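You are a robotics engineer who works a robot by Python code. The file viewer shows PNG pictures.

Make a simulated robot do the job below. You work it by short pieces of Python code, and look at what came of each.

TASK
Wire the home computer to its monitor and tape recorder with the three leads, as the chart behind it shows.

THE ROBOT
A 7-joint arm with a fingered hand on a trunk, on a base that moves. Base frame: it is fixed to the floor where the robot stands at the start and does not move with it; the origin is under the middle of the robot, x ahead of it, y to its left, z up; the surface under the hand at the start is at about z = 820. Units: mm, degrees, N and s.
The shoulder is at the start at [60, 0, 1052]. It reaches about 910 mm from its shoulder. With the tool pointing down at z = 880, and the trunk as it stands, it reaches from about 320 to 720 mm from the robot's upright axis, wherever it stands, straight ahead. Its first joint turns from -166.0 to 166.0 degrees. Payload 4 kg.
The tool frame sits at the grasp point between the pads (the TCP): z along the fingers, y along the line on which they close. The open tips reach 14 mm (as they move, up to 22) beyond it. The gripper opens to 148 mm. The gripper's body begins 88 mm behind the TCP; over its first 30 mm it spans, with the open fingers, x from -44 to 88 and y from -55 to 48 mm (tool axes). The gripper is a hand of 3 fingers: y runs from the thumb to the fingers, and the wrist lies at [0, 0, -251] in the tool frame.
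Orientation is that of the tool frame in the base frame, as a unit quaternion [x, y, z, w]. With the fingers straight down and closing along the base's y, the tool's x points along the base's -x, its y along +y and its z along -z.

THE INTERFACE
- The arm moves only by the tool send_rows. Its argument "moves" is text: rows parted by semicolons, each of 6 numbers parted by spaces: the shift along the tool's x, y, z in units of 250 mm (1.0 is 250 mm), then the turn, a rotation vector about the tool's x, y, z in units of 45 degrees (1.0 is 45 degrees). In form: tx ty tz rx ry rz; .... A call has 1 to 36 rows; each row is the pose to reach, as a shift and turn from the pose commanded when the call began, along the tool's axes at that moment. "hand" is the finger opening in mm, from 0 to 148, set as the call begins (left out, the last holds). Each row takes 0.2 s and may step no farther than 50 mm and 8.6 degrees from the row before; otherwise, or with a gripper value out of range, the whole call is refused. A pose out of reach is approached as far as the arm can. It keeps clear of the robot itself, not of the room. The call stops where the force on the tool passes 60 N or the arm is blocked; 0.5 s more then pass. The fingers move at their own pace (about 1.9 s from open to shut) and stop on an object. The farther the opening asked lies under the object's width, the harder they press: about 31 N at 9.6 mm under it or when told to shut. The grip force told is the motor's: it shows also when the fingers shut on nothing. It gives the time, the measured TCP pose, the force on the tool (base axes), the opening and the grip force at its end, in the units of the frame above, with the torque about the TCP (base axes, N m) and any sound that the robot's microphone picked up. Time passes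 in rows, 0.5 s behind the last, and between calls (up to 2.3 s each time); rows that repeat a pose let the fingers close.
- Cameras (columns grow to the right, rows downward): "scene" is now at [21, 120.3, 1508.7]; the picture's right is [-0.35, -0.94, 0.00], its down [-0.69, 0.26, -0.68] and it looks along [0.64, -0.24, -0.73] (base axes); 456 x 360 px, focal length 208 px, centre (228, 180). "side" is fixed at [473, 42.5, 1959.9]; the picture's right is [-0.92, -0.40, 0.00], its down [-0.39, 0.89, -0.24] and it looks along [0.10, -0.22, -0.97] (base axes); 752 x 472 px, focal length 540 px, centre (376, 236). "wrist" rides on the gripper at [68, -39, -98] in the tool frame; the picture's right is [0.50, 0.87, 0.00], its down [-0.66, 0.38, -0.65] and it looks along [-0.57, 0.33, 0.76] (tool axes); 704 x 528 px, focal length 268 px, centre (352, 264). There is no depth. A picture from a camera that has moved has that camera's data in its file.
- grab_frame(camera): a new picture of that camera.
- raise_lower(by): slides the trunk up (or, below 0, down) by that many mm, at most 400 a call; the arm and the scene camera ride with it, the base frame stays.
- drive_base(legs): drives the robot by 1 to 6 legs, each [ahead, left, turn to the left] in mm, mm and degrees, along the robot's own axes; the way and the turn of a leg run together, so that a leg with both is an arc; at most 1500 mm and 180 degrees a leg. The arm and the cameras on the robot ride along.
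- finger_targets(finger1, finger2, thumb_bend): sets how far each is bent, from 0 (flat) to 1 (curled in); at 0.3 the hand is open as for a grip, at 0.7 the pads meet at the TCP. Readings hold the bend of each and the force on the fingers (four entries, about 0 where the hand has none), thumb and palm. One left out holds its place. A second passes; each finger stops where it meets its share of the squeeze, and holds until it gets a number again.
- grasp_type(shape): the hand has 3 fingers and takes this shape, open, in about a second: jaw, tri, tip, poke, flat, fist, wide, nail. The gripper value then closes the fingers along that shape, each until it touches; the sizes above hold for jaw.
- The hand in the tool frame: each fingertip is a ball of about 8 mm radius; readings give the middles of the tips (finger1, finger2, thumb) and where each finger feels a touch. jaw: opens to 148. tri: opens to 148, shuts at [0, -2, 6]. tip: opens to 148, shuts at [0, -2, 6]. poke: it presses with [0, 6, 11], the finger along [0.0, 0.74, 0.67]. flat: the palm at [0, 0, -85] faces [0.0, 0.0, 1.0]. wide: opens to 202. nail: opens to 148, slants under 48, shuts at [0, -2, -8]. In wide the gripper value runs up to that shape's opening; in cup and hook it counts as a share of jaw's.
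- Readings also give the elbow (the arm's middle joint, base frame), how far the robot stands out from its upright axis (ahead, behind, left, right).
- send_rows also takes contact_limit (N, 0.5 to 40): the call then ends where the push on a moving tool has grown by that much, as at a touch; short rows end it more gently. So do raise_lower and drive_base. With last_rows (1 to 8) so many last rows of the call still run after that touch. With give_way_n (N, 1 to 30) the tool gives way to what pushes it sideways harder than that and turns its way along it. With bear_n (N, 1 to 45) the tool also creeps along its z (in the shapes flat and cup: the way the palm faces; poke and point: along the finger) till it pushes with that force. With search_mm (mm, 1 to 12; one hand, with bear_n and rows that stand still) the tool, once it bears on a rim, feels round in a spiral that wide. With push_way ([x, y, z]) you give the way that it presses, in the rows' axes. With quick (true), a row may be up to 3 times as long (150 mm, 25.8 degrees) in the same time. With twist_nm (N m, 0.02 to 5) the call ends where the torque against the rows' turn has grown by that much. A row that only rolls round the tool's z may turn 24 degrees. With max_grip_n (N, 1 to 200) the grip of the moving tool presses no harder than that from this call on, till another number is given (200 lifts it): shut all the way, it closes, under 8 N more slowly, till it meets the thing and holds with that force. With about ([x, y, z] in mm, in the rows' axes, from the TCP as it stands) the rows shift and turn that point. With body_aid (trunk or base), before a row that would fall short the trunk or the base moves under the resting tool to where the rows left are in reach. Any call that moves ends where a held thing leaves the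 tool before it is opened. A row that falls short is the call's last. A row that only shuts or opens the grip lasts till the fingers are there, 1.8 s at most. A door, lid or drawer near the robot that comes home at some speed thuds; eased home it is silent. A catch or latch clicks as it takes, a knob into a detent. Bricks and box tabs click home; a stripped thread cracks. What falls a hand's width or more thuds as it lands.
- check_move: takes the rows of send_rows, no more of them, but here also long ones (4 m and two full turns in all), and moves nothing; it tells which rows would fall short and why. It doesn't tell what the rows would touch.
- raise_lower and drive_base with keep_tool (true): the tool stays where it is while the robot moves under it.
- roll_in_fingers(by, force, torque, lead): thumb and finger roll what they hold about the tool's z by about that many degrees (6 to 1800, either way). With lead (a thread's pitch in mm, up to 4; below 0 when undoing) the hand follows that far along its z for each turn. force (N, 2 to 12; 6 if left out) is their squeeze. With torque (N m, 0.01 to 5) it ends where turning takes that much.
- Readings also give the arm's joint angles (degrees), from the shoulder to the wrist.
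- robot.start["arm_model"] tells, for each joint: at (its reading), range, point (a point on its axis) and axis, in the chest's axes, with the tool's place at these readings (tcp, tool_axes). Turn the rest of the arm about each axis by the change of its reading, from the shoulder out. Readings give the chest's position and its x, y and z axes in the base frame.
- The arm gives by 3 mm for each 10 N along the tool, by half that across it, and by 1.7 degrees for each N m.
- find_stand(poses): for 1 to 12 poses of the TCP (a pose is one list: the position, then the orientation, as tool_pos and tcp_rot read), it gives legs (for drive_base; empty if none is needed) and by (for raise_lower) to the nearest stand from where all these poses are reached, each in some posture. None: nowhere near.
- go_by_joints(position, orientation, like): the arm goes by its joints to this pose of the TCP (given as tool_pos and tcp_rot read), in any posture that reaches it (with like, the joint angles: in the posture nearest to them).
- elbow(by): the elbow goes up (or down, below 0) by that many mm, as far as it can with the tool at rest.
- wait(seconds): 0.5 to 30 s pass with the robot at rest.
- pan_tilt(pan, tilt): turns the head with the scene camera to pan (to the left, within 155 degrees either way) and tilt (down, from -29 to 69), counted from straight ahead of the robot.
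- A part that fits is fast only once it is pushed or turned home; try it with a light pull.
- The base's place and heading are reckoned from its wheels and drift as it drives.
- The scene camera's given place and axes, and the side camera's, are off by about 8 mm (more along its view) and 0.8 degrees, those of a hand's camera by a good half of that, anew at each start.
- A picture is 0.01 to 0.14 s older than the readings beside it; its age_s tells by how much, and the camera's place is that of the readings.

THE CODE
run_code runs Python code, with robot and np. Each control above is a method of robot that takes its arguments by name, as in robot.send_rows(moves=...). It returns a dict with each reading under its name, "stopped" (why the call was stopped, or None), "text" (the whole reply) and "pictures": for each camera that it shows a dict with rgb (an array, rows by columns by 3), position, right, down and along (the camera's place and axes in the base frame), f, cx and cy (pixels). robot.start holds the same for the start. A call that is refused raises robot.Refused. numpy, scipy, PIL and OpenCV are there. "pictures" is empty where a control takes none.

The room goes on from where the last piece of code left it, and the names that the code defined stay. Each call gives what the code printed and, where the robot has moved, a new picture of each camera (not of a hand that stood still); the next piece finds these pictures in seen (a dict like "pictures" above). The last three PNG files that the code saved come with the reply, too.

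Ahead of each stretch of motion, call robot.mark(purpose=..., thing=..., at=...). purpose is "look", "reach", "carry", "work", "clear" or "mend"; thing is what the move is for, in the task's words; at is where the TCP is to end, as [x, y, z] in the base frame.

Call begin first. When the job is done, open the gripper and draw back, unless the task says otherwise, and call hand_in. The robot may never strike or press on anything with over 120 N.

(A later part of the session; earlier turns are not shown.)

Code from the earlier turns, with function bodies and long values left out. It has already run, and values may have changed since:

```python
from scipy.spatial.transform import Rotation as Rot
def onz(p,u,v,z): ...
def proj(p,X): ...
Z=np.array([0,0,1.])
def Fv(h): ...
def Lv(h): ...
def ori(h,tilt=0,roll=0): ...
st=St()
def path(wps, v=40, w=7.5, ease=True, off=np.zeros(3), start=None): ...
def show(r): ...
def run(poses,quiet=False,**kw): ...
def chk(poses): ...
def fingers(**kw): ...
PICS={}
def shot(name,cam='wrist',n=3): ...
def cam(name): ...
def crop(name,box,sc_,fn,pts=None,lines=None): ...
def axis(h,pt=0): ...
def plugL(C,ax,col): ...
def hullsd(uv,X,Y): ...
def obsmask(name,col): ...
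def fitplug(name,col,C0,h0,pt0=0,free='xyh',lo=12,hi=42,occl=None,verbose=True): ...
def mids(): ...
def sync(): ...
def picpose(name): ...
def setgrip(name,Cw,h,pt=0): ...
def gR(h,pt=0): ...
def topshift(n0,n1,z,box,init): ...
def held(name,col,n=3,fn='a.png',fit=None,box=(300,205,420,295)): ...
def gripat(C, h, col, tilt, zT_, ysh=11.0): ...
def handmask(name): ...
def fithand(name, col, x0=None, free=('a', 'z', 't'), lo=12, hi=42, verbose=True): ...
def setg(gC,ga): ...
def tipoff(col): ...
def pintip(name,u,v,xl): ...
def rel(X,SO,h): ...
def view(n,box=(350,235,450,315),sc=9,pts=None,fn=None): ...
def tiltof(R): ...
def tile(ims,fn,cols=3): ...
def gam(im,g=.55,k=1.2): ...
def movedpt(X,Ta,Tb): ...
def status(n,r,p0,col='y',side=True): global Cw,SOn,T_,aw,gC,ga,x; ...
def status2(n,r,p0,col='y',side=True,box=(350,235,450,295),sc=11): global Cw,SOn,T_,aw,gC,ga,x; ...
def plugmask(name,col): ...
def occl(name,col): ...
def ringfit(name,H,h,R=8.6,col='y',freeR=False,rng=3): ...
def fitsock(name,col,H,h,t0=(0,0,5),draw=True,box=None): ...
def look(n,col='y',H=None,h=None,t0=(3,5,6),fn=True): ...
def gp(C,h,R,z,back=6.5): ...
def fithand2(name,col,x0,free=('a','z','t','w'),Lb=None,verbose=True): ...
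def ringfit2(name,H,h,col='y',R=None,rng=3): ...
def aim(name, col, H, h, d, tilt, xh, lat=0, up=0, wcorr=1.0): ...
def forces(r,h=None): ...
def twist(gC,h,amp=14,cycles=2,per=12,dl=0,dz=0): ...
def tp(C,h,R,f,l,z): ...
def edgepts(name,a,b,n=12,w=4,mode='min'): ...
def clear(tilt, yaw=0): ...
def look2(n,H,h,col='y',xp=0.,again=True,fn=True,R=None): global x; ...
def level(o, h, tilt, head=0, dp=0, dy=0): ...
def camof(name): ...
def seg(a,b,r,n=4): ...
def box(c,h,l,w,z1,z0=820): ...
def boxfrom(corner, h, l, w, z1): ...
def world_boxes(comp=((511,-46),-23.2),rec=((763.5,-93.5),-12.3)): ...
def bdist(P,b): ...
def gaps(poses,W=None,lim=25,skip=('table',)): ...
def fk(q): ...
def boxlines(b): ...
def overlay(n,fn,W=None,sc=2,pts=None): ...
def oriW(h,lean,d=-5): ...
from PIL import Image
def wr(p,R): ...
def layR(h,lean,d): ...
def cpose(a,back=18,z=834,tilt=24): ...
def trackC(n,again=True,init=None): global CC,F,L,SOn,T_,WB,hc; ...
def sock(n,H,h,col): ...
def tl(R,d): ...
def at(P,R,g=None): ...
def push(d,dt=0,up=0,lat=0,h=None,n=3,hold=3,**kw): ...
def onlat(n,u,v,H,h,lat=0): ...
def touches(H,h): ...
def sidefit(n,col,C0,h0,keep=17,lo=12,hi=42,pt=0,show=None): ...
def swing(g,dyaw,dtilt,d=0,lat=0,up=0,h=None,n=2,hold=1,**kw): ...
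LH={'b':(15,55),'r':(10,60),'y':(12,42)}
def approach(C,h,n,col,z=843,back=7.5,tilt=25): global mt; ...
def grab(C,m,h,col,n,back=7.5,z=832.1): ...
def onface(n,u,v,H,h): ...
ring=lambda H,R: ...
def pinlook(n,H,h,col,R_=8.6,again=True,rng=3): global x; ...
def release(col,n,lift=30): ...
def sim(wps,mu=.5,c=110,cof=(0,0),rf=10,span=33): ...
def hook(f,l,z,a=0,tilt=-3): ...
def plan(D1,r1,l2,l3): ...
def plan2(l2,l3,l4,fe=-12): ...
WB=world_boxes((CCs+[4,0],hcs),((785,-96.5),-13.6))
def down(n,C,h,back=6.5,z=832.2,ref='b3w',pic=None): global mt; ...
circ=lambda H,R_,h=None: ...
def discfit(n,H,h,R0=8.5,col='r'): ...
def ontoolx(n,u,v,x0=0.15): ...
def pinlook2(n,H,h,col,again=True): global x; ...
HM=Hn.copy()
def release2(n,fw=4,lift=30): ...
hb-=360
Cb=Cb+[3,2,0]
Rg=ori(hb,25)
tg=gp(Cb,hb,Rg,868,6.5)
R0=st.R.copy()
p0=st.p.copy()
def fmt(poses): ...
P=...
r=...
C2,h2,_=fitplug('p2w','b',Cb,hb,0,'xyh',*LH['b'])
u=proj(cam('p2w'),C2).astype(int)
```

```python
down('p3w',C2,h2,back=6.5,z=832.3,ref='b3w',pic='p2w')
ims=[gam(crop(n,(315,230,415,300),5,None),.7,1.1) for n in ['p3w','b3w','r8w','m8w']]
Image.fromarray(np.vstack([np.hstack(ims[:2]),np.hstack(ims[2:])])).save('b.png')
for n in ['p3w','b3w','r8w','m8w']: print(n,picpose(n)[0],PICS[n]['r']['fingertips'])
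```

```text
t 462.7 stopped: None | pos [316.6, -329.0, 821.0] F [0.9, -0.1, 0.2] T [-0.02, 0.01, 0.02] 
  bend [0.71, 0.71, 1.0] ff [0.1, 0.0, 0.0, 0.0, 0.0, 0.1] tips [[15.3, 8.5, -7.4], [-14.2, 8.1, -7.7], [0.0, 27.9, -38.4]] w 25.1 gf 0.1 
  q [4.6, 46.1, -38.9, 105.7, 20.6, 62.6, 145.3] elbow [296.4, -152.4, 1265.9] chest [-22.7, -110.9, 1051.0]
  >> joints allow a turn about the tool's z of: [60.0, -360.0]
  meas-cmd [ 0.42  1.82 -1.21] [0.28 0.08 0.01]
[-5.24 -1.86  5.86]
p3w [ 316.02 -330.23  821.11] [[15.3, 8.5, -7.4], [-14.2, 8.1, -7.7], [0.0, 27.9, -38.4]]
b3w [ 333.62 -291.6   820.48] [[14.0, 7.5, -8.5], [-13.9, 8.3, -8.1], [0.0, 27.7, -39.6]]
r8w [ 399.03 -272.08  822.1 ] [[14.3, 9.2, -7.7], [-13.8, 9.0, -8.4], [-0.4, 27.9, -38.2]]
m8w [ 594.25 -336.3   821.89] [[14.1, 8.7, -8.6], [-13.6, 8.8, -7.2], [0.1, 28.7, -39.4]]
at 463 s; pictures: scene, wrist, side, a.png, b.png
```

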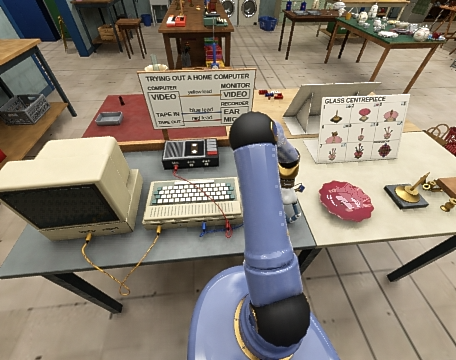

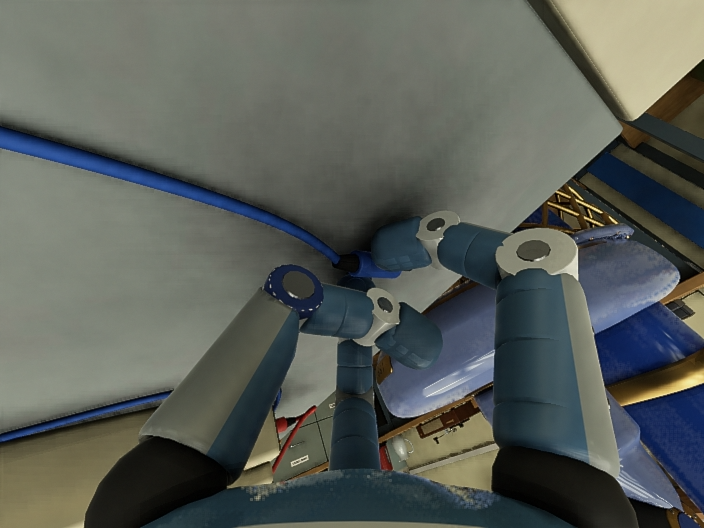

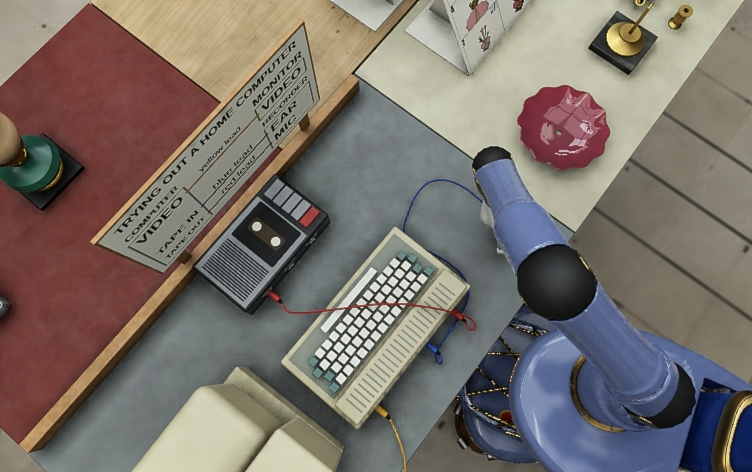

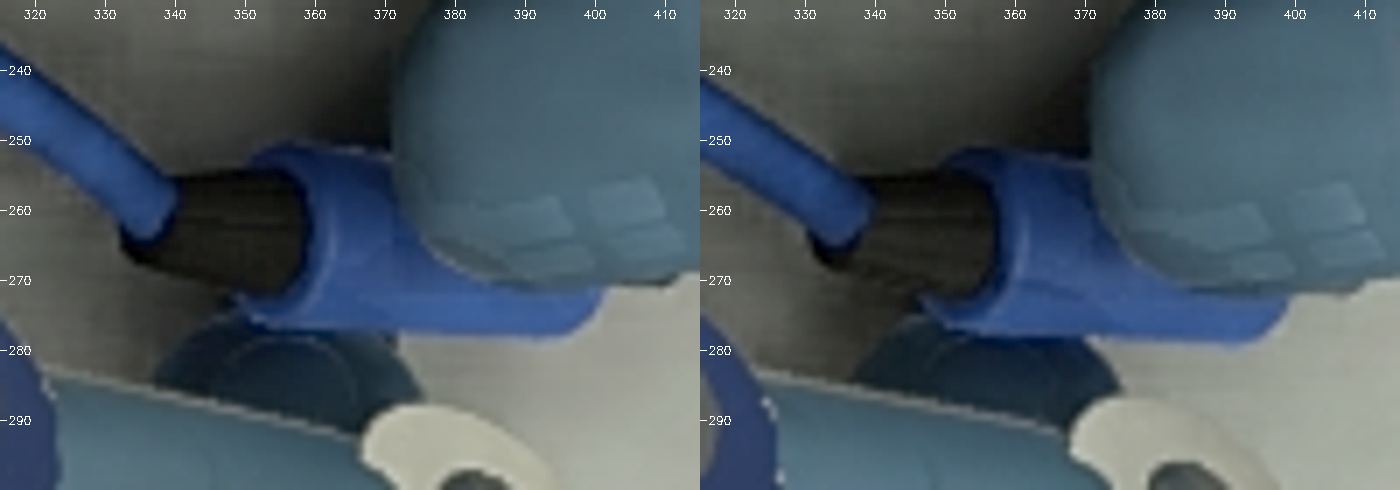

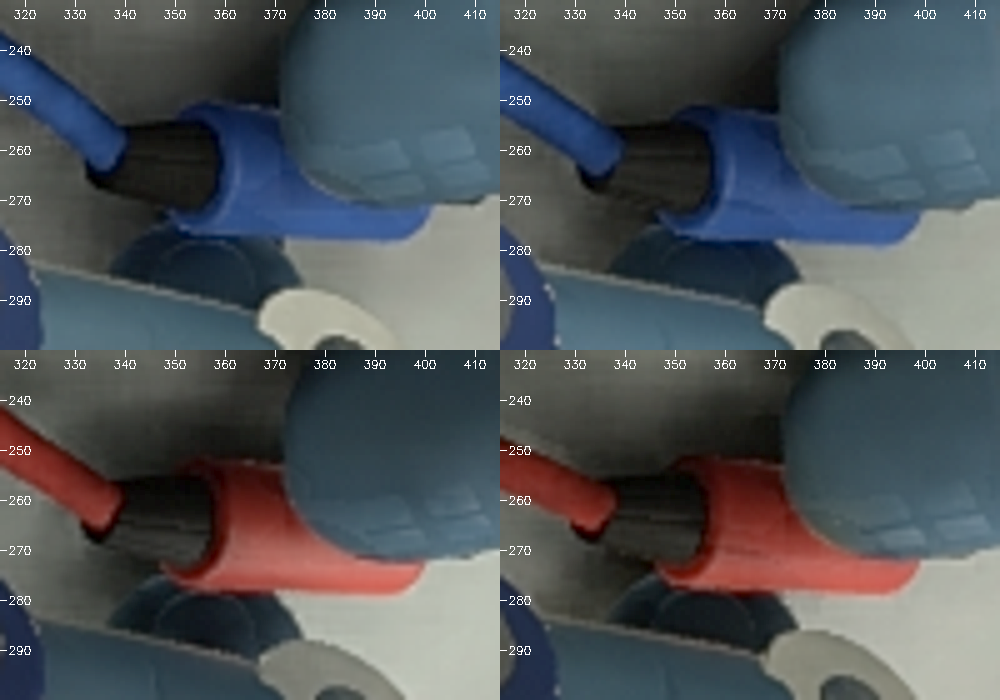

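```python
for n in ['p3w','b3w','r2w','r3w','r4w','r5w','r6w','r7w','r8w','m1w','m2w','m3w','m4w','m5w','m6w','m7w','m8w','m9w']:
    pp,RR=picpose(n); ft=np.array(PICS[n]['r']['fingertips']); 
    if pp[2]>826: continue
    col='b' if n[0] in 'pb' else 'r'
    if ft[0][0]-ft[1][0]<26: print(n,'closed',ft[:2].tolist(),PICS[n]['r']['finger forces'][:2]); continue
    hh=tiltof(RR)[1]
    xx,gC_,ga_,Cw_,aw_=fithand2(n,col,dict(a=12,z=0,t=25),verbose=False)
    print(n,{k:round(float(xx[k]),1) for k in 'aztw'},'z',round(pp[2],1),'Cw z %.1f'%Cw_[2],ft[:2].tolist())
```

```text
p3w {'a': 11.7, 'z': 0.8, 't': 24.6, 'w': -0.8} z 821.1 Cw z 825.4 [[15.3, 8.5, -7.4], [-14.2, 8.1, -7.7]]
b3w {'a': 10.4, 'z': -0.5, 't': 26.8, 'w': -3.1} z 820.5 Cw z 825.4 [[14.0, 7.5, -8.5], [-13.9, 8.3, -8.1]]
r3w {'a': 12.2, 'z': 1.8, 't': 17.1, 'w': 0.5} z 821.1 Cw z 824.6 [[14.9, 8.2, -8.4], [-14.2, 7.8, -7.5]]
r4w {'a': 13.3, 'z': 2.5, 't': 22.0, 'w': 3.3} z 821.9 Cw z 825.3 [[14.9, 8.2, -8.4], [-14.2, 7.8, -7.5]]
r5w closed [[9.6, 4.8, -10.7], [-11.4, 0.1, -11.1]] [16.5, 15.4]
r6w closed [[6.1, 8.7, -11.7], [-10.1, -3.9, -12.7]] [14.2, 13.1]
r8w {'a': 12.3, 'z': 0.4, 't': 22.7, 'w': 2.5} z 822.1 Cw z 826.9 [[14.3, 9.2, -7.7], [-13.8, 9.0, -8.4]]
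m2w {'a': 9.3, 'z': -1.8, 't': 24.5, 'w': -1.7} z 820.0 Cw z 825.6 [[14.0, 7.6, -8.6], [-13.5, 7.9, -8.3]]
m3w {'a': 11.6, 'z': -0.4, 't': 24.2, 'w': -0.9} z 822.1 Cw z 827.3 [[14.0, 7.6, -8.6], [-13.5, 7.9, -8.3]]
m4w closed [[11.9, -1.3, -10.3], [-7.8, 6.1, -9.7]] [15.0, 15.4]
m5w closed [[10.8, -3.0, -10.6], [-8.3, 7.0, -11.1]] [13.6, 12.8]
m7w {'a': 13.2, 'z': 1.8, 't': 22.1, 'w': 2.6} z 821.4 Cw z 825.3 [[14.1, 8.7, -8.6], [-13.6, 8.8, -7.2]]
m8w {'a': 10.8, 'z': -0.2, 't': 23.9, 'w': 0.2} z 821.9 Cw z 826.6 [[14.1, 8.7, -8.6], [-13.6, 8.8, -7.2]]
m9w closed [[10.5, 1.9, -9.0], [-10.2, 1.2, -9.2]] [12.1, 12.5]
at 463 s; pictures: none, as the robot has not moved
```

```python
t=st.p+1.2*Fv(h2); run([(t,st.R)]*2,quiet=True); shot('p4w','wrist',3)
xx,*_=fithand2('p4w','b',dict(a=12,z=0,t=25))
r=fingers(finger1=1.0,finger2=1.0)
shot('p5w','wrist',5); x,gC,ga,Cw,aw=fithand2('p5w','b',dict(a=7,z=-4,t=15))
ims=[gam(crop(n,(305,230,425,300),6,None),.7,1.1) for n in ['p4w','m8w','p5w','m9w']]
Image.fromarray(np.vstack([np.hstack(ims[:2]),np.hstack(ims[2:])])).save('b.png')
```

```text
p4w {'x': 0.0, 'a': 10.91, 'z': 0.27, 't': 24.48, 'w': -0.95, 'L': 26.0, 'R': 5.5} rms 0.172
t 464.6 stopped: None | pos [316.6, -329.0, 821.1] F [0.8, 0.2, -0.4] T [0.02, -0.02, 0.01] 
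  bend [0.74, 0.74, 1.0] ff [12.0, 12.8, 0.1, 0.0, 0.1, 0.0] tips [[10.9, 1.9, -9.2], [-11.0, 0.3, -8.9], [0.0, 27.9, -38.4]] w 26.9 gf 12.4 
  q [4.6, 45.9, -38.9, 106.0, 20.6, 62.5, 145.2] elbow [299.1, -152.4, 1268.7] chest [-22.7, -110.9, 1050.9]
  >> mean force: [0.2, 0.04, 0.54]
  >> touch: [[4.6, 1.5, -5.0], [-5.1, 1.1, -5.4], -]
p5w {'x': 0.0, 'a': 5.89, 'z': -4.1, 't': 16.89, 'w': -4.34, 'L': 26.0, 'R': 5.5} rms 0.155
at 465 s; pictures: scene, wrist, side, b.png
```

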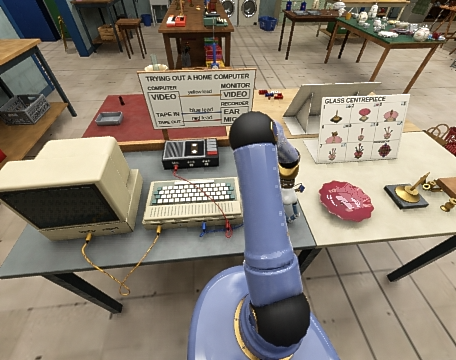

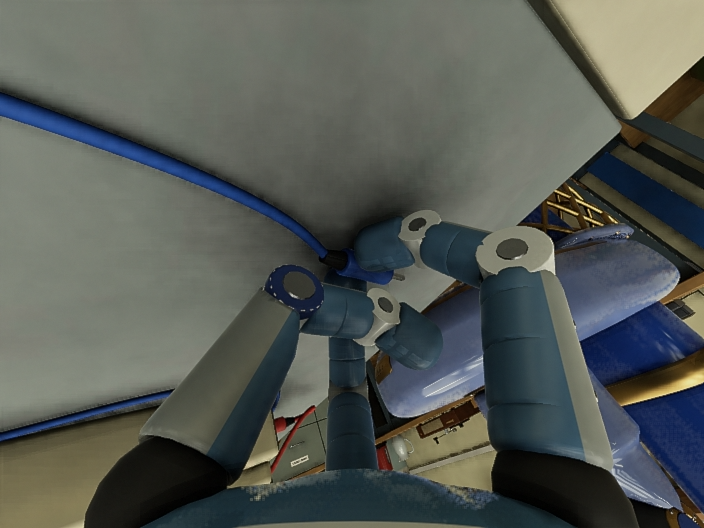

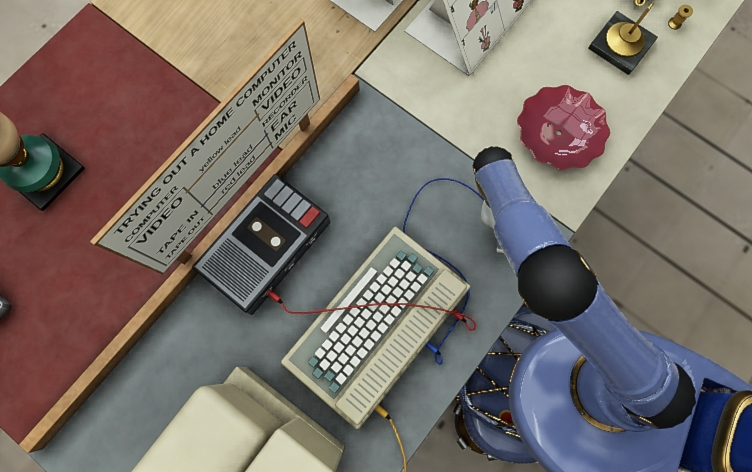

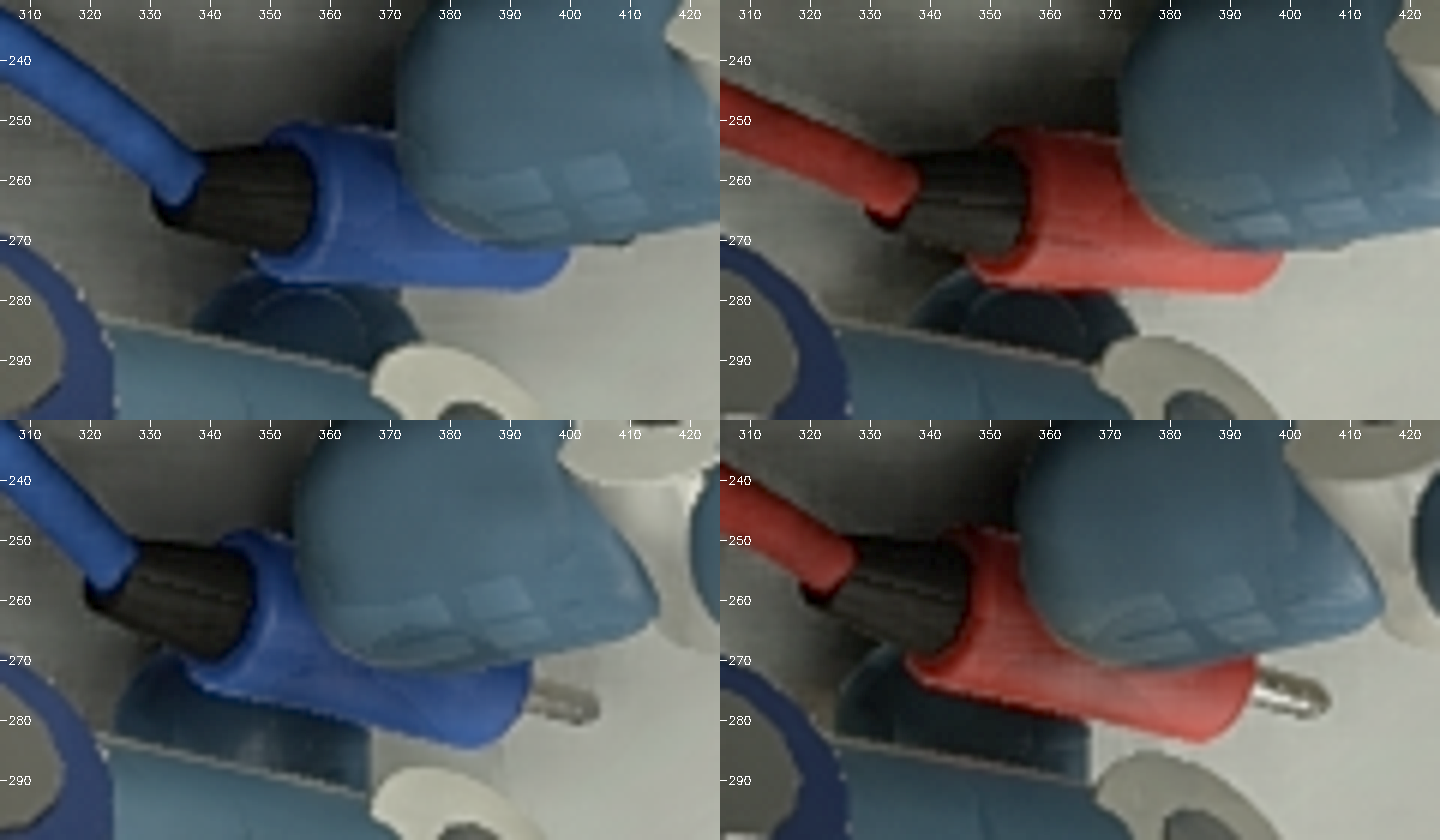

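```python
hc=-14.3; F,L=Fv(hc),Lv(hc); HE=np.array([697.,-143.3,843.]); WB['rec']['c']=np.array([788.2,-93.3]); WB['rec']['h']=-14.3
R0=st.R.copy(); p0=st.p.copy(); Rp=ori(hc+2,21); pre=HE-11*F-Rp@(gC+ga*26.7)
Wc=[(p0+[2,-2,30],R0),((350,-365,895),ori(-170,22)),((450,-395,915),ori(-112,18)),((565,-355,900),ori(-55,18)),((622,-270,872),ori(-18,21)),(pre-4*F-45*L+26*Z,Rp),(pre-2*F+14*Z,Rp)]
P=path(Wc,v=34); print(len(P),pre); print([wr(p,R)[1] for p,R in P]); print(gaps(P,lim=40)); print(robot.check_move(moves=fmt(P))['text'])
for uv in [(520,127),(565,168),(535,160)]: print(onz(cam('p0s'),*uv,860))
```

```text
32 [ 656.89 -132.1   835.16]
[456, 459, 462, 468, 474, 477, 480, 484, 488, 491, 494, 497, 499, 501, 504, 506, 509, 512, 515, 518, 521, 523, 523, 522, 521, 520, 519, 519, 519, 522, 528, 531]
{('f1', 'rec'): (23.0, 27), ('th', 'comp'): (23.4, 31), ('f2', 'rec'): (21.1, 31), ('th', 'keys'): (29.8, 31), ('th', 'rec'): (27.2, 31), ('cam', 'keys'): (31.7, 31)}
every row is in reach
fingertips at the last pose, as now bent (base frame): [[657.0, -120.0, 859.0], [651.0, -141.0, 858.0], [667.0, -133.0, 896.0]]
[ 382.04 -560.65  860.  ]
[ 259.6  -509.97  860.  ]
[ 325.36 -500.96  860.  ]
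at 465 s; pictures: scene, wrist, side
```

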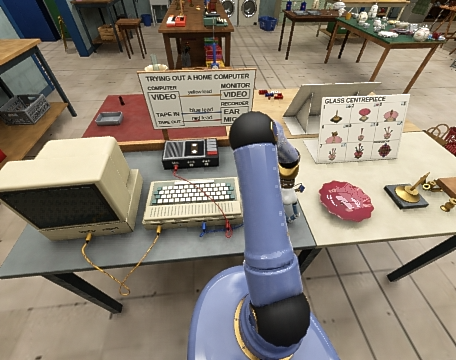

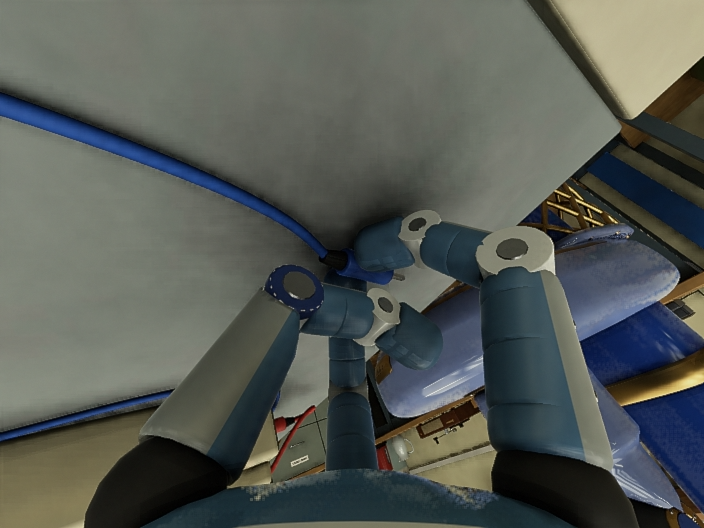

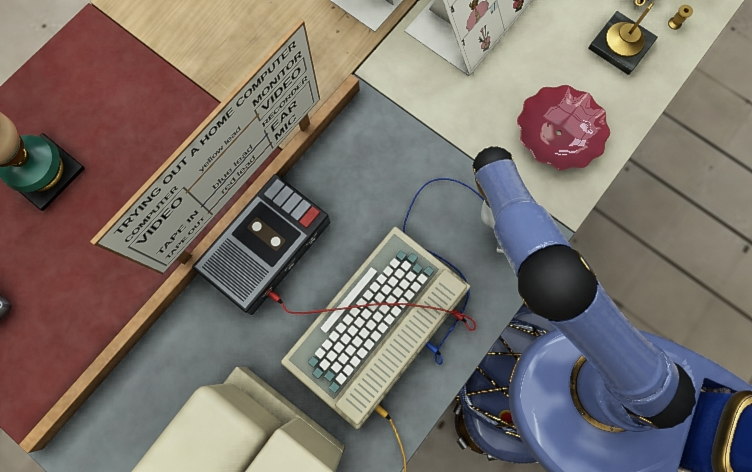

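```python
robot.mark(purpose='carry',thing='blue lead plug to the recorder EAR socket',at=[657,-132,835])
Wc=[(p0+[2,-2,30],R0),((352,-372,890),ori(-170,22)),((455,-412,905),ori(-112,18)),((580,-375,890),ori(-55,18)),((630,-272,868),ori(-16,21))]
P=path(Wc,v=34); r=run(P)
s=shot('p6s','side',3); Image.fromarray(s['rgb'][130:440,180:560]).resize((1140,930),Image.BICUBIC).save('s.png')
shot('p6w','wrist',5); x,gC,ga,Cw,aw=fithand2('p6w','b',x)
```

```text
t 470.6 stopped: None | pos [631.3, -271.6, 868.2] F [-0.1, 0.2, 0.4] T [0.01, -0.04, 0.01] 
  bend [0.74, 0.74, 1.0] ff [12.0, 12.6, 0.1, 0.1, 0.0, 0.0] tips [[10.9, 1.9, -9.2], [-11.0, 0.3, -8.9], [-0.2, 27.6, -38.7]] w 26.0 gf 12.6 
  q [22.1, 41.8, 9.7, 88.0, -12.8, 29.8, 10.1] elbow [274.3, -203.2, 1276.0] chest [-21.7, -111.3, 1050.1]
  >> touch: [[5.4, 1.6, -5.0], [-5.3, 0.8, -4.9], -]
  >> joints allow a turn about the tool's z of: [210.0, -220.0]
  meas-cmd [1.3 0.4 0.2] [ 0.11 -0.24  0.07]
p6w {'x': 0.0, 'a': 6.16, 'z': -4.19, 't': 15.27, 'w': -3.98, 'L': 26.0, 'R': 5.5} rms 0.118
at 471 s; pictures: scene, wrist, side, s.png
```

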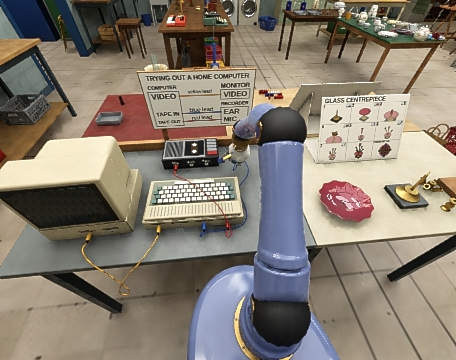

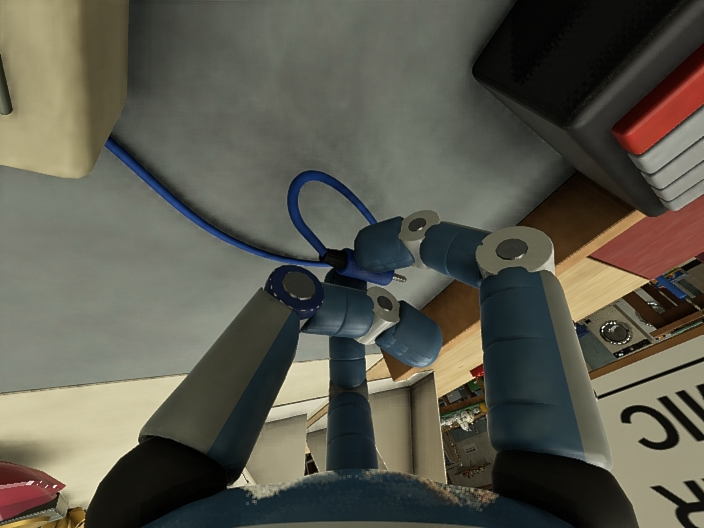

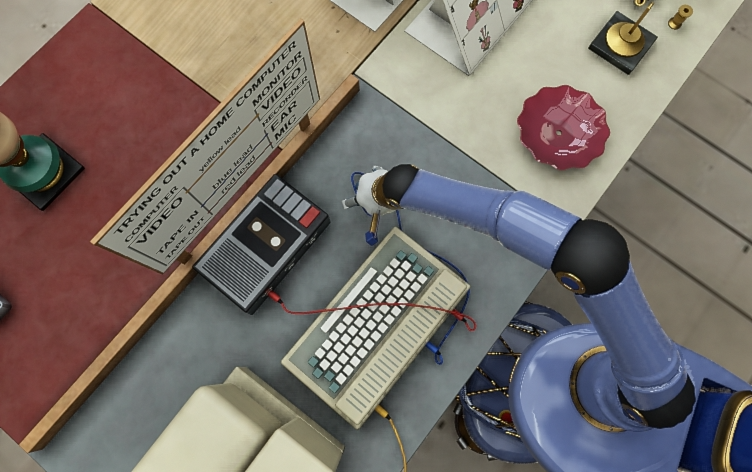

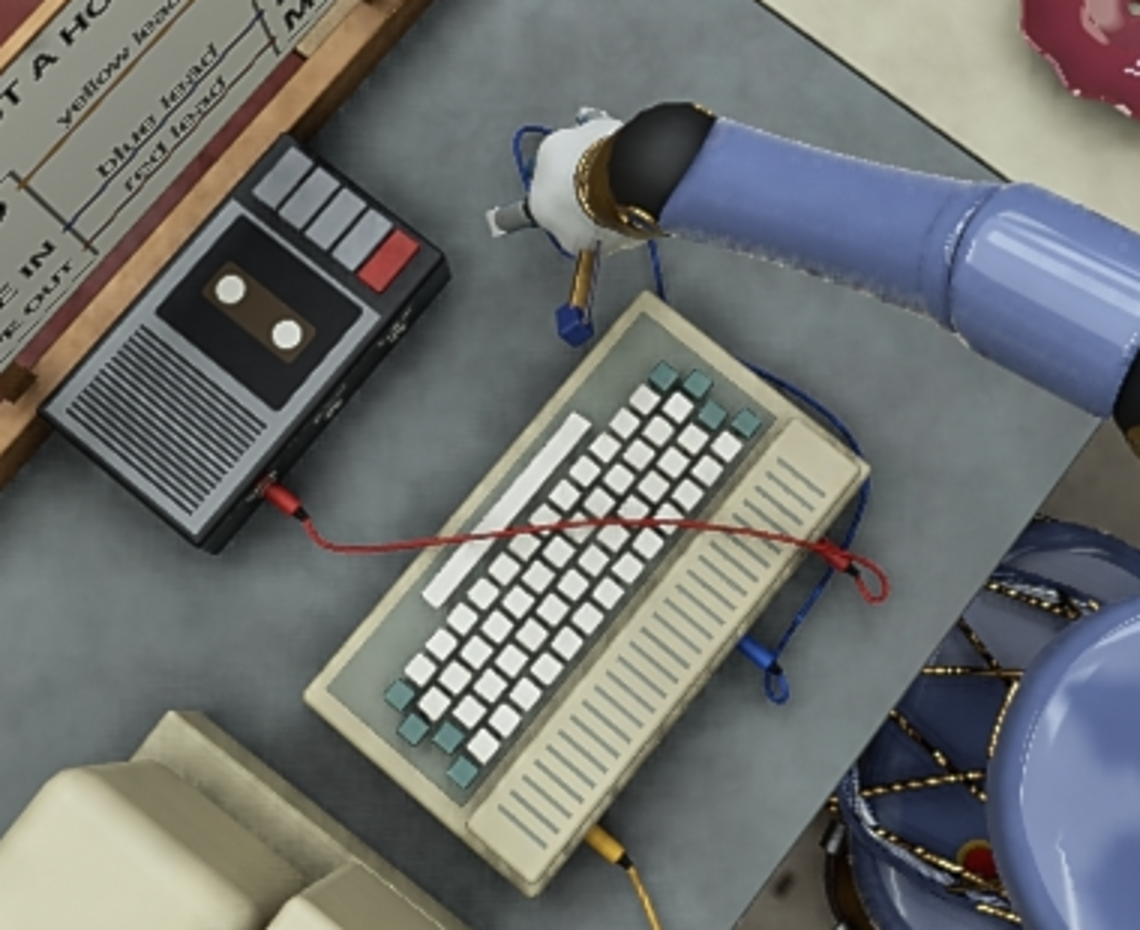

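```python
Rp=ori(hc+3,21); pre=HE-11*F-Rp@(gC+ga*26.7+[0,.2,1.1])+1.5*Z
P=path([(pre-5*F-55*L+24*Z,Rp),(pre-2*F-8*L+9*Z,Rp),(pre,Rp)],v=22); print(len(P),gaps(P,lim=25)); r=run(P+[P[-1]])
shot('p7w','wrist',5); Hn,R_,k,sd=discfit('p7w',HE,hc,8.42); print(rel(Hn,HE,hc),R_,k,sd)
o=pinlook2('p7w',HE,hc,'b',again=False)
```

```text
9 {('f1', 'rec'): (22.0, 2), ('th', 'comp'): (15.4, 8), ('f2', 'rec'): (19.0, 8), ('th', 'keys'): (22.2, 8), ('th', 'rec'): (23.3, 8), ('cam', 'keys'): (20.7, 8)}
t 472.8 stopped: None | pos [658.6, -131.8, 837.7] F [-0.4, -0.2, 0.5] T [-0.03, 0.04, 0.0] 
  bend [0.74, 0.74, 1.0] ff [12.0, 12.7, 0.0, 0.0, 0.0, 0.0] tips [[10.9, 1.9, -9.2], [-11.0, 0.3, -8.9], [-0.2, 27.6, -38.7]] w 25.7 gf 12.5 
  q [4.1, 45.7, 5.0, 86.2, -15.1, 28.3, 22.4] elbow [303.9, -124.4, 1261.1] chest [-21.7, -111.2, 1050.1]
  >> touch: [[4.5, 1.8, -6.1], [-4.1, 0.7, -5.3], -]
  >> joints allow a turn about the tool's z of: [200.0, -230.0]
  meas-cmd [2.62 0.82 1.02] [ 0.37  0.08 -0.02]
[0.   1.33 0.77] 8.373267352092482 45 0.09837847239365792
p7w {'x': 0.0, 'a': 6.65, 'z': -4.13, 't': 13.51, 'w': -2.18, 'L': 26.0, 'R': 5.5} rms 0.131
 ring vs H [0.72 0.92 0.34] R 8.37 n 45 sd 0.10 | tip rel ring [-8.51  1.51  2.29] yaw 0.8 pitch 7.6 | face ahead 40.3 tilt 21.1
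at 475 s; pictures: scene, wrist, side, a.png
```

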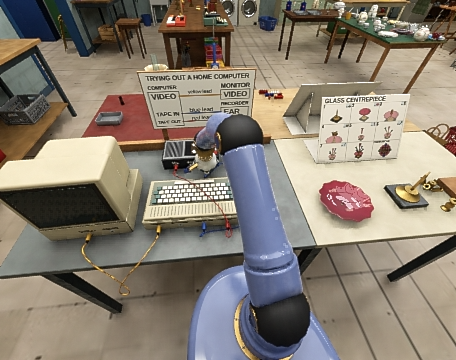

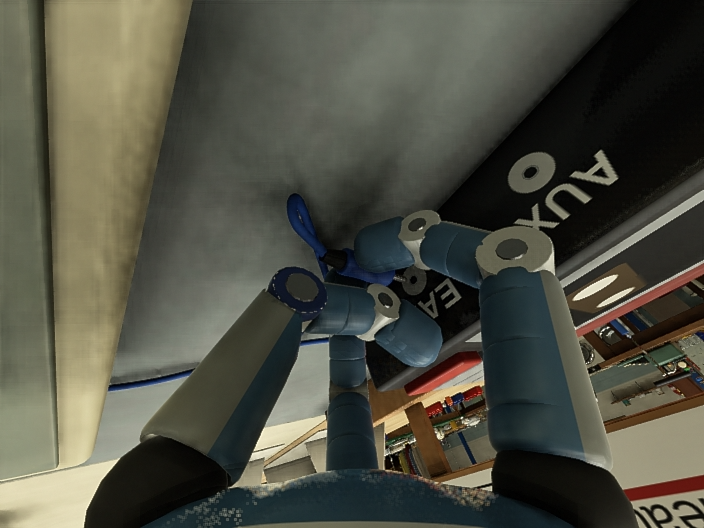

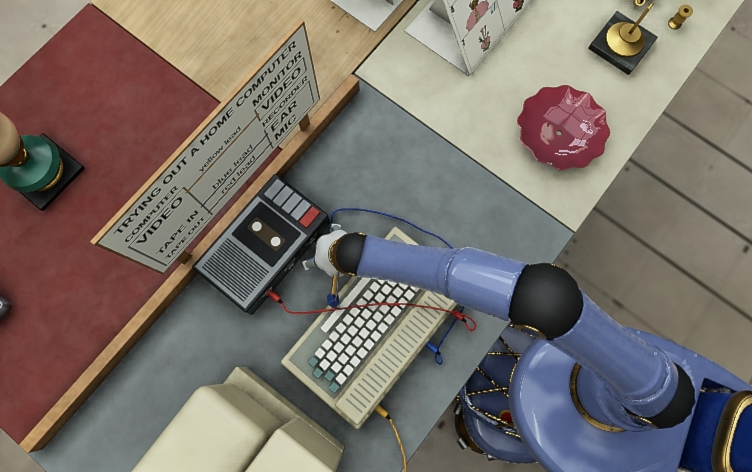

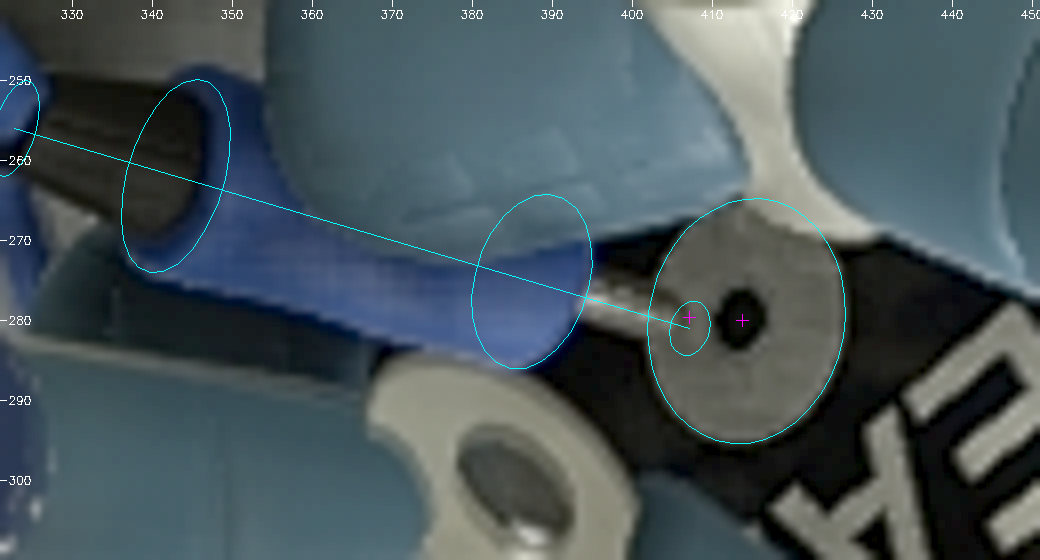

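```python
HE=o['H'].copy()
robot.mark(purpose='work',thing='blue lead plug into the recorder EAR socket',at=[688,-140,839])
swing(o['gT'],-.5,0,d=5.8,lat=-1.4,up=-1.9,n=3,hold=2)
o=pinlook2('p8w',HE,hc,'b')
```

```text
t 476.0 stopped: None | pos [662.5, -133.5, 835.0] F [0.3, -0.1, -0.5] T [0.0, -0.01, 0.02] 
  bend [0.74, 0.74, 1.0] ff [11.9, 12.7, 0.0, 0.0, 0.1, 0.1] tips [[10.9, 1.9, -9.2], [-11.0, 0.3, -8.9], [-0.2, 27.6, -38.7]] w 26.1 gf 12.2 
  q [4.2, 46.6, 4.9, 84.9, -14.9, 28.8, 22.5] elbow [305.8, -128.2, 1255.7] chest [-21.7, -111.2, 1050.1]
  >> mean force: [0.09, -0.29, 0.17]
  >> touch: [[5.3, 2.8, -6.1], [-4.6, 0.7, -6.2], -]
  >> joints allow a turn about the tool's z of: [200.0, -230.0]
  meas-cmd [1.18 1.64 0.22] [ 0.23  0.   -0.13]
 F [ 0.32 -0.02 -0.5 ] mean [ 0.16 -0.26  0.17]
p8w {'x': 0.0, 'a': 6.7, 'z': -4.07, 't': 14.09, 'w': -2.26, 'L': 26.0, 'R': 5.5} rms 0.148
 ring vs H [-0.38 -0.77  0.12] R 8.44 n 44 sd 0.10 | tip rel ring [-3.85  0.28  0.12] yaw 0.2 pitch 6.9 | face ahead 35.7 tilt 21.0
at 476 s; pictures: scene, wrist, side, a.png
```

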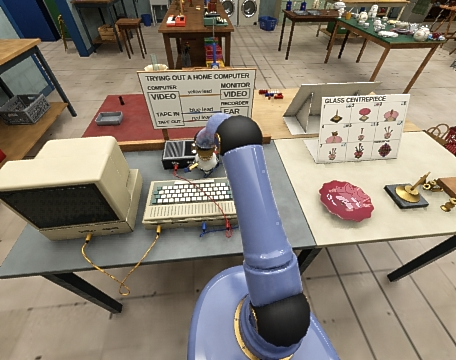

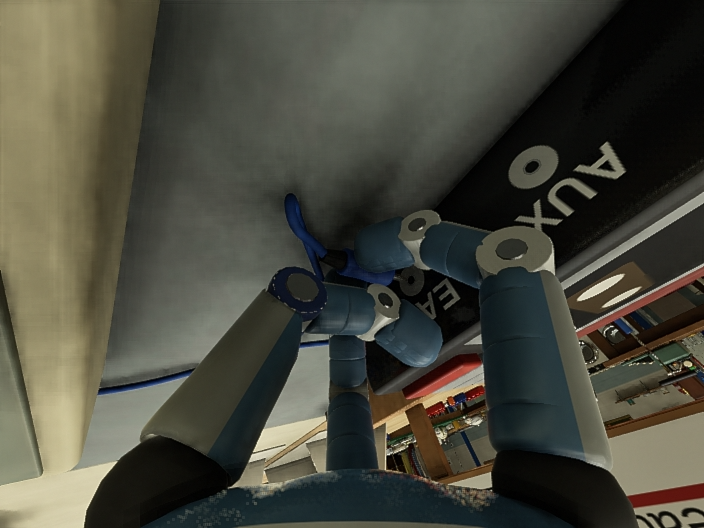

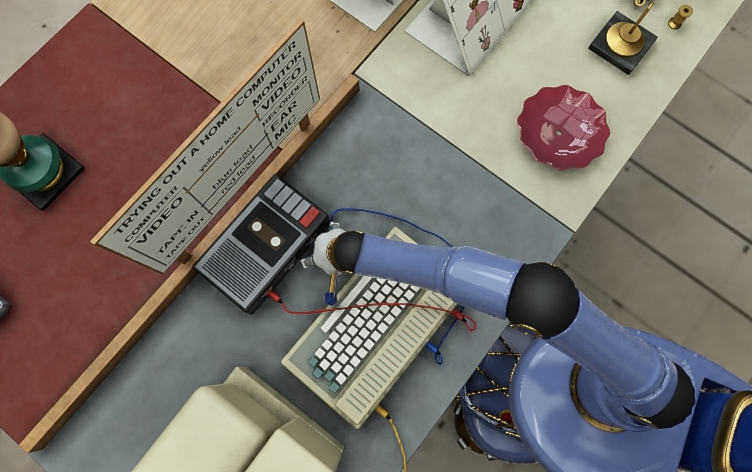

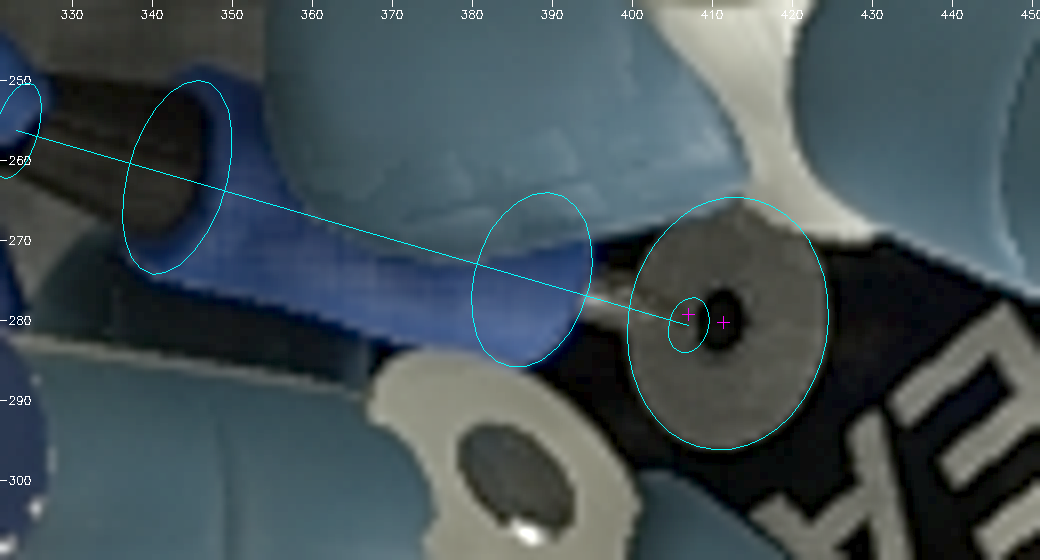

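```python
r=push(8.5,0,up=.4,lat=-.3,n=5,hold=2,contact_limit=4)
o=pinlook2('p9w',o['H'],hc,'b')
```

```text
t 477.6 stopped: None | pos [670.1, -135.5, 835.6] F [-1.9, 0.1, 0.2] T [-0.03, -0.01, 0.02] 
  bend [0.74, 0.74, 1.0] ff [12.7, 13.5, 0.0, 0.0, 0.1, 0.0] tips [[10.6, 1.0, -8.7], [-11.0, 0.3, -8.9], [-0.2, 27.6, -38.7]] w 26.5 gf 13.0 
  q [4.5, 47.7, 5.2, 82.6, -14.8, 29.9, 21.9] elbow [310.5, -126.4, 1248.0] chest [-21.8, -111.2, 1050.1]
  >> mean force: [-2.32, 0.56, -0.82]
  >> touch: [[6.0, 0.3, -6.2], [-4.7, 1.2, -6.4], -]
  >> joints allow a turn about the tool's z of: [200.0, -220.0]
  meas-cmd [0.62 2.03 0.42] [ 0.11 -0.07  0.02]
 F [-1.87 -0.37  0.2 ] mean [-2.39 -0.03 -0.82]
p9w {'x': 0.0, 'a': 6.24, 'z': -4.19, 't': 15.35, 'w': -3.29, 'L': 26.0, 'R': 5.5} rms 0.137
 ring vs H [-0.52  0.04 -0.81] R 8.68 n 12 sd 0.09 | tip rel ring [ 3.36 -0.25  0.39] yaw -0.7 pitch 5.5 | face ahead 28.1 tilt 20.9
at 478 s; pictures: scene, wrist, side, a.png
```

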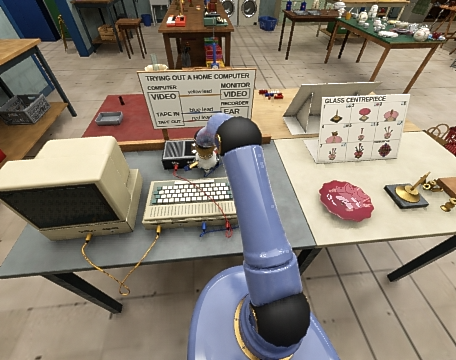

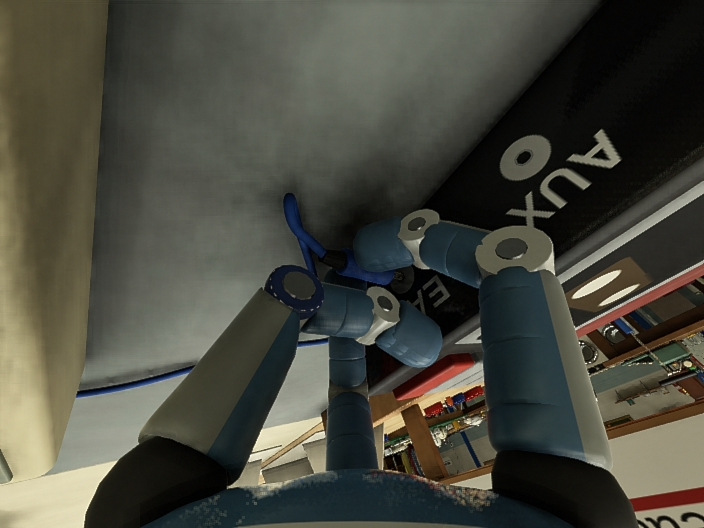

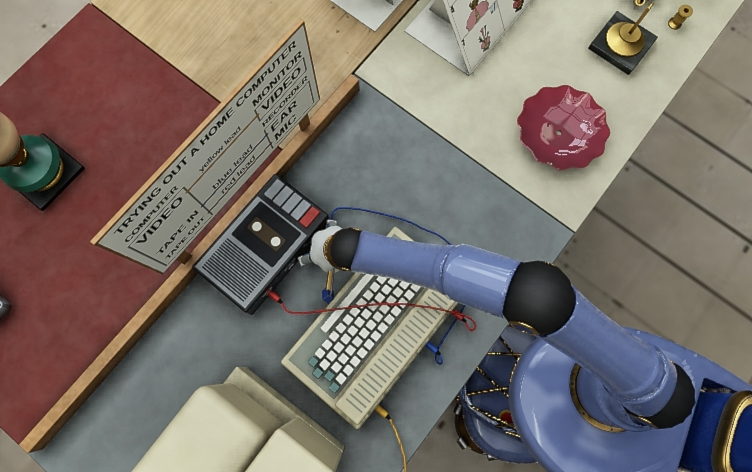

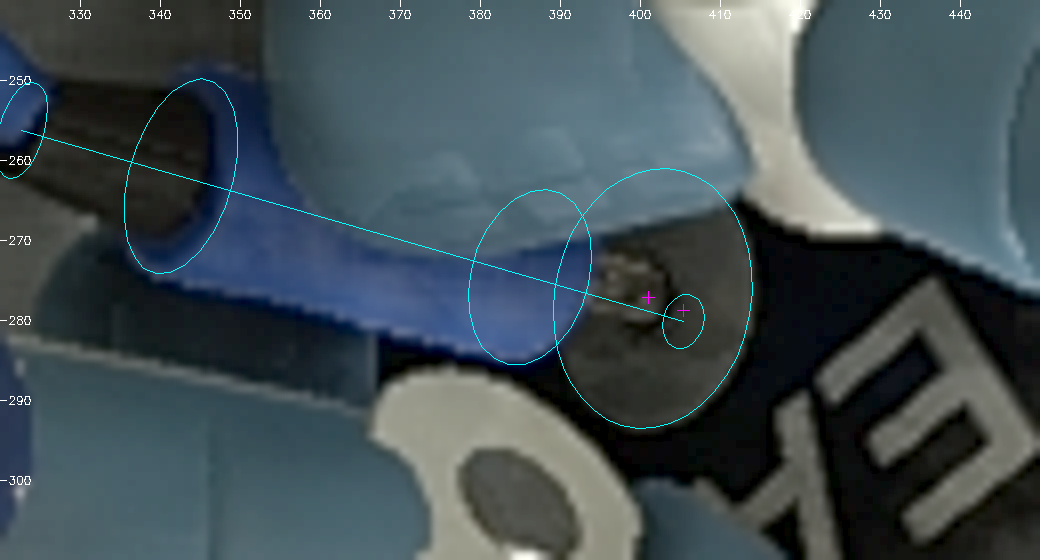

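```python
r=push(3.5,5,up=2.0,n=3,hold=0)
r=push(7,4,up=-.3,n=5,hold=2)
def lookin(n,H,col):
    global x
    shot(n,'wrist',5); x,gC,ga,Cw,aw=fithand2(n,col,x); print('front rel H',rel(Cw+13*aw,H,hc),'yaw %.1f pitch %.1f'%(np.degrees(np.arctan2(aw[1],aw[0]))-hc,np.degrees(np.arcsin(aw[2]))))
    u=proj(cam(n),Cw).astype(int)
    Image.fromarray(gam(crop(n,(u[0]-45,u[1]-28,u[0]+85,u[1]+42),8,None,lines=plugL(Cw,aw,col)),.65,1.15)).save('a.png')
lookin('p10w',o['H'],'b')
```

```text
t 478.7 stopped: None | pos [673.5, -138.9, 837.3] F [-0.7, 0.9, -2.8] T [0.02, 0.0, -0.01] 
  bend [0.74, 0.74, 1.0] ff [13.4, 13.9, 0.1, 0.0, 0.0, 0.0] tips [[11.5, 0.1, -9.2], [-10.8, 0.5, -9.0], [-0.2, 27.6, -38.7]] w 26.9 gf 14.0 
  q [1.9, 46.0, 1.7, 87.2, -16.5, 22.1, 25.0] elbow [305.9, -116.0, 1260.0] chest [-21.7, -111.3, 1050.1]
  >> touch: [[4.9, -0.3, -6.5], [-4.7, -0.3, -6.7], -]
  >> joints allow a turn about the tool's z of: [200.0, -230.0]
  meas-cmd [ 0.12 -0.37 -0.04] [0.19 0.07 0.05]
 F [-0.9  0.7 -2.8] mean [0. 0. 0.]
t 480.1 stopped: None | pos [678.8, -138.0, 836.9] F [-6.7, 1.8, -1.1] T [0.01, -0.02, -0.01] 
  bend [0.74, 0.75, 1.0] ff [13.8, 14.2, 0.0, 0.0, 0.1, 0.0] tips [[11.0, -0.9, -10.1], [-10.8, -2.4, -9.4], [-0.2, 27.6, -38.7]] w 27.4 gf 14.2 
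  q [-0.9, 45.7, -1.9, 89.7, -17.7, 16.0, 27.7] elbow [304.1, -105.1, 1260.5] chest [-22.2, -111.1, 1050.1]
  >> mean force: [-7.05, 1.47, -1.29]
  >> touch: [[4.7, -0.9, -5.8], [-5.3, -1.3, -5.6], -]
  >> joints allow a turn about the tool's z of: [210.0, -240.0]
  meas-cmd [-1.75  2.36 -0.37] [0.21 0.12 0.02]
 F [-6.94  0.09 -1.1 ] mean [-7.19 -0.32 -1.29]
p10w {'x': 0.0, 'a': 2.65, 'z': -4.78, 't': 27.32, 'w': -4.08, 'L': 26.0, 'R': 5.5} rms 0.154
front rel H [-5.99 -0.95  0.51] yaw -1.6 pitch 2.6
at 480 s; pictures: scene, wrist, side, a.png
```

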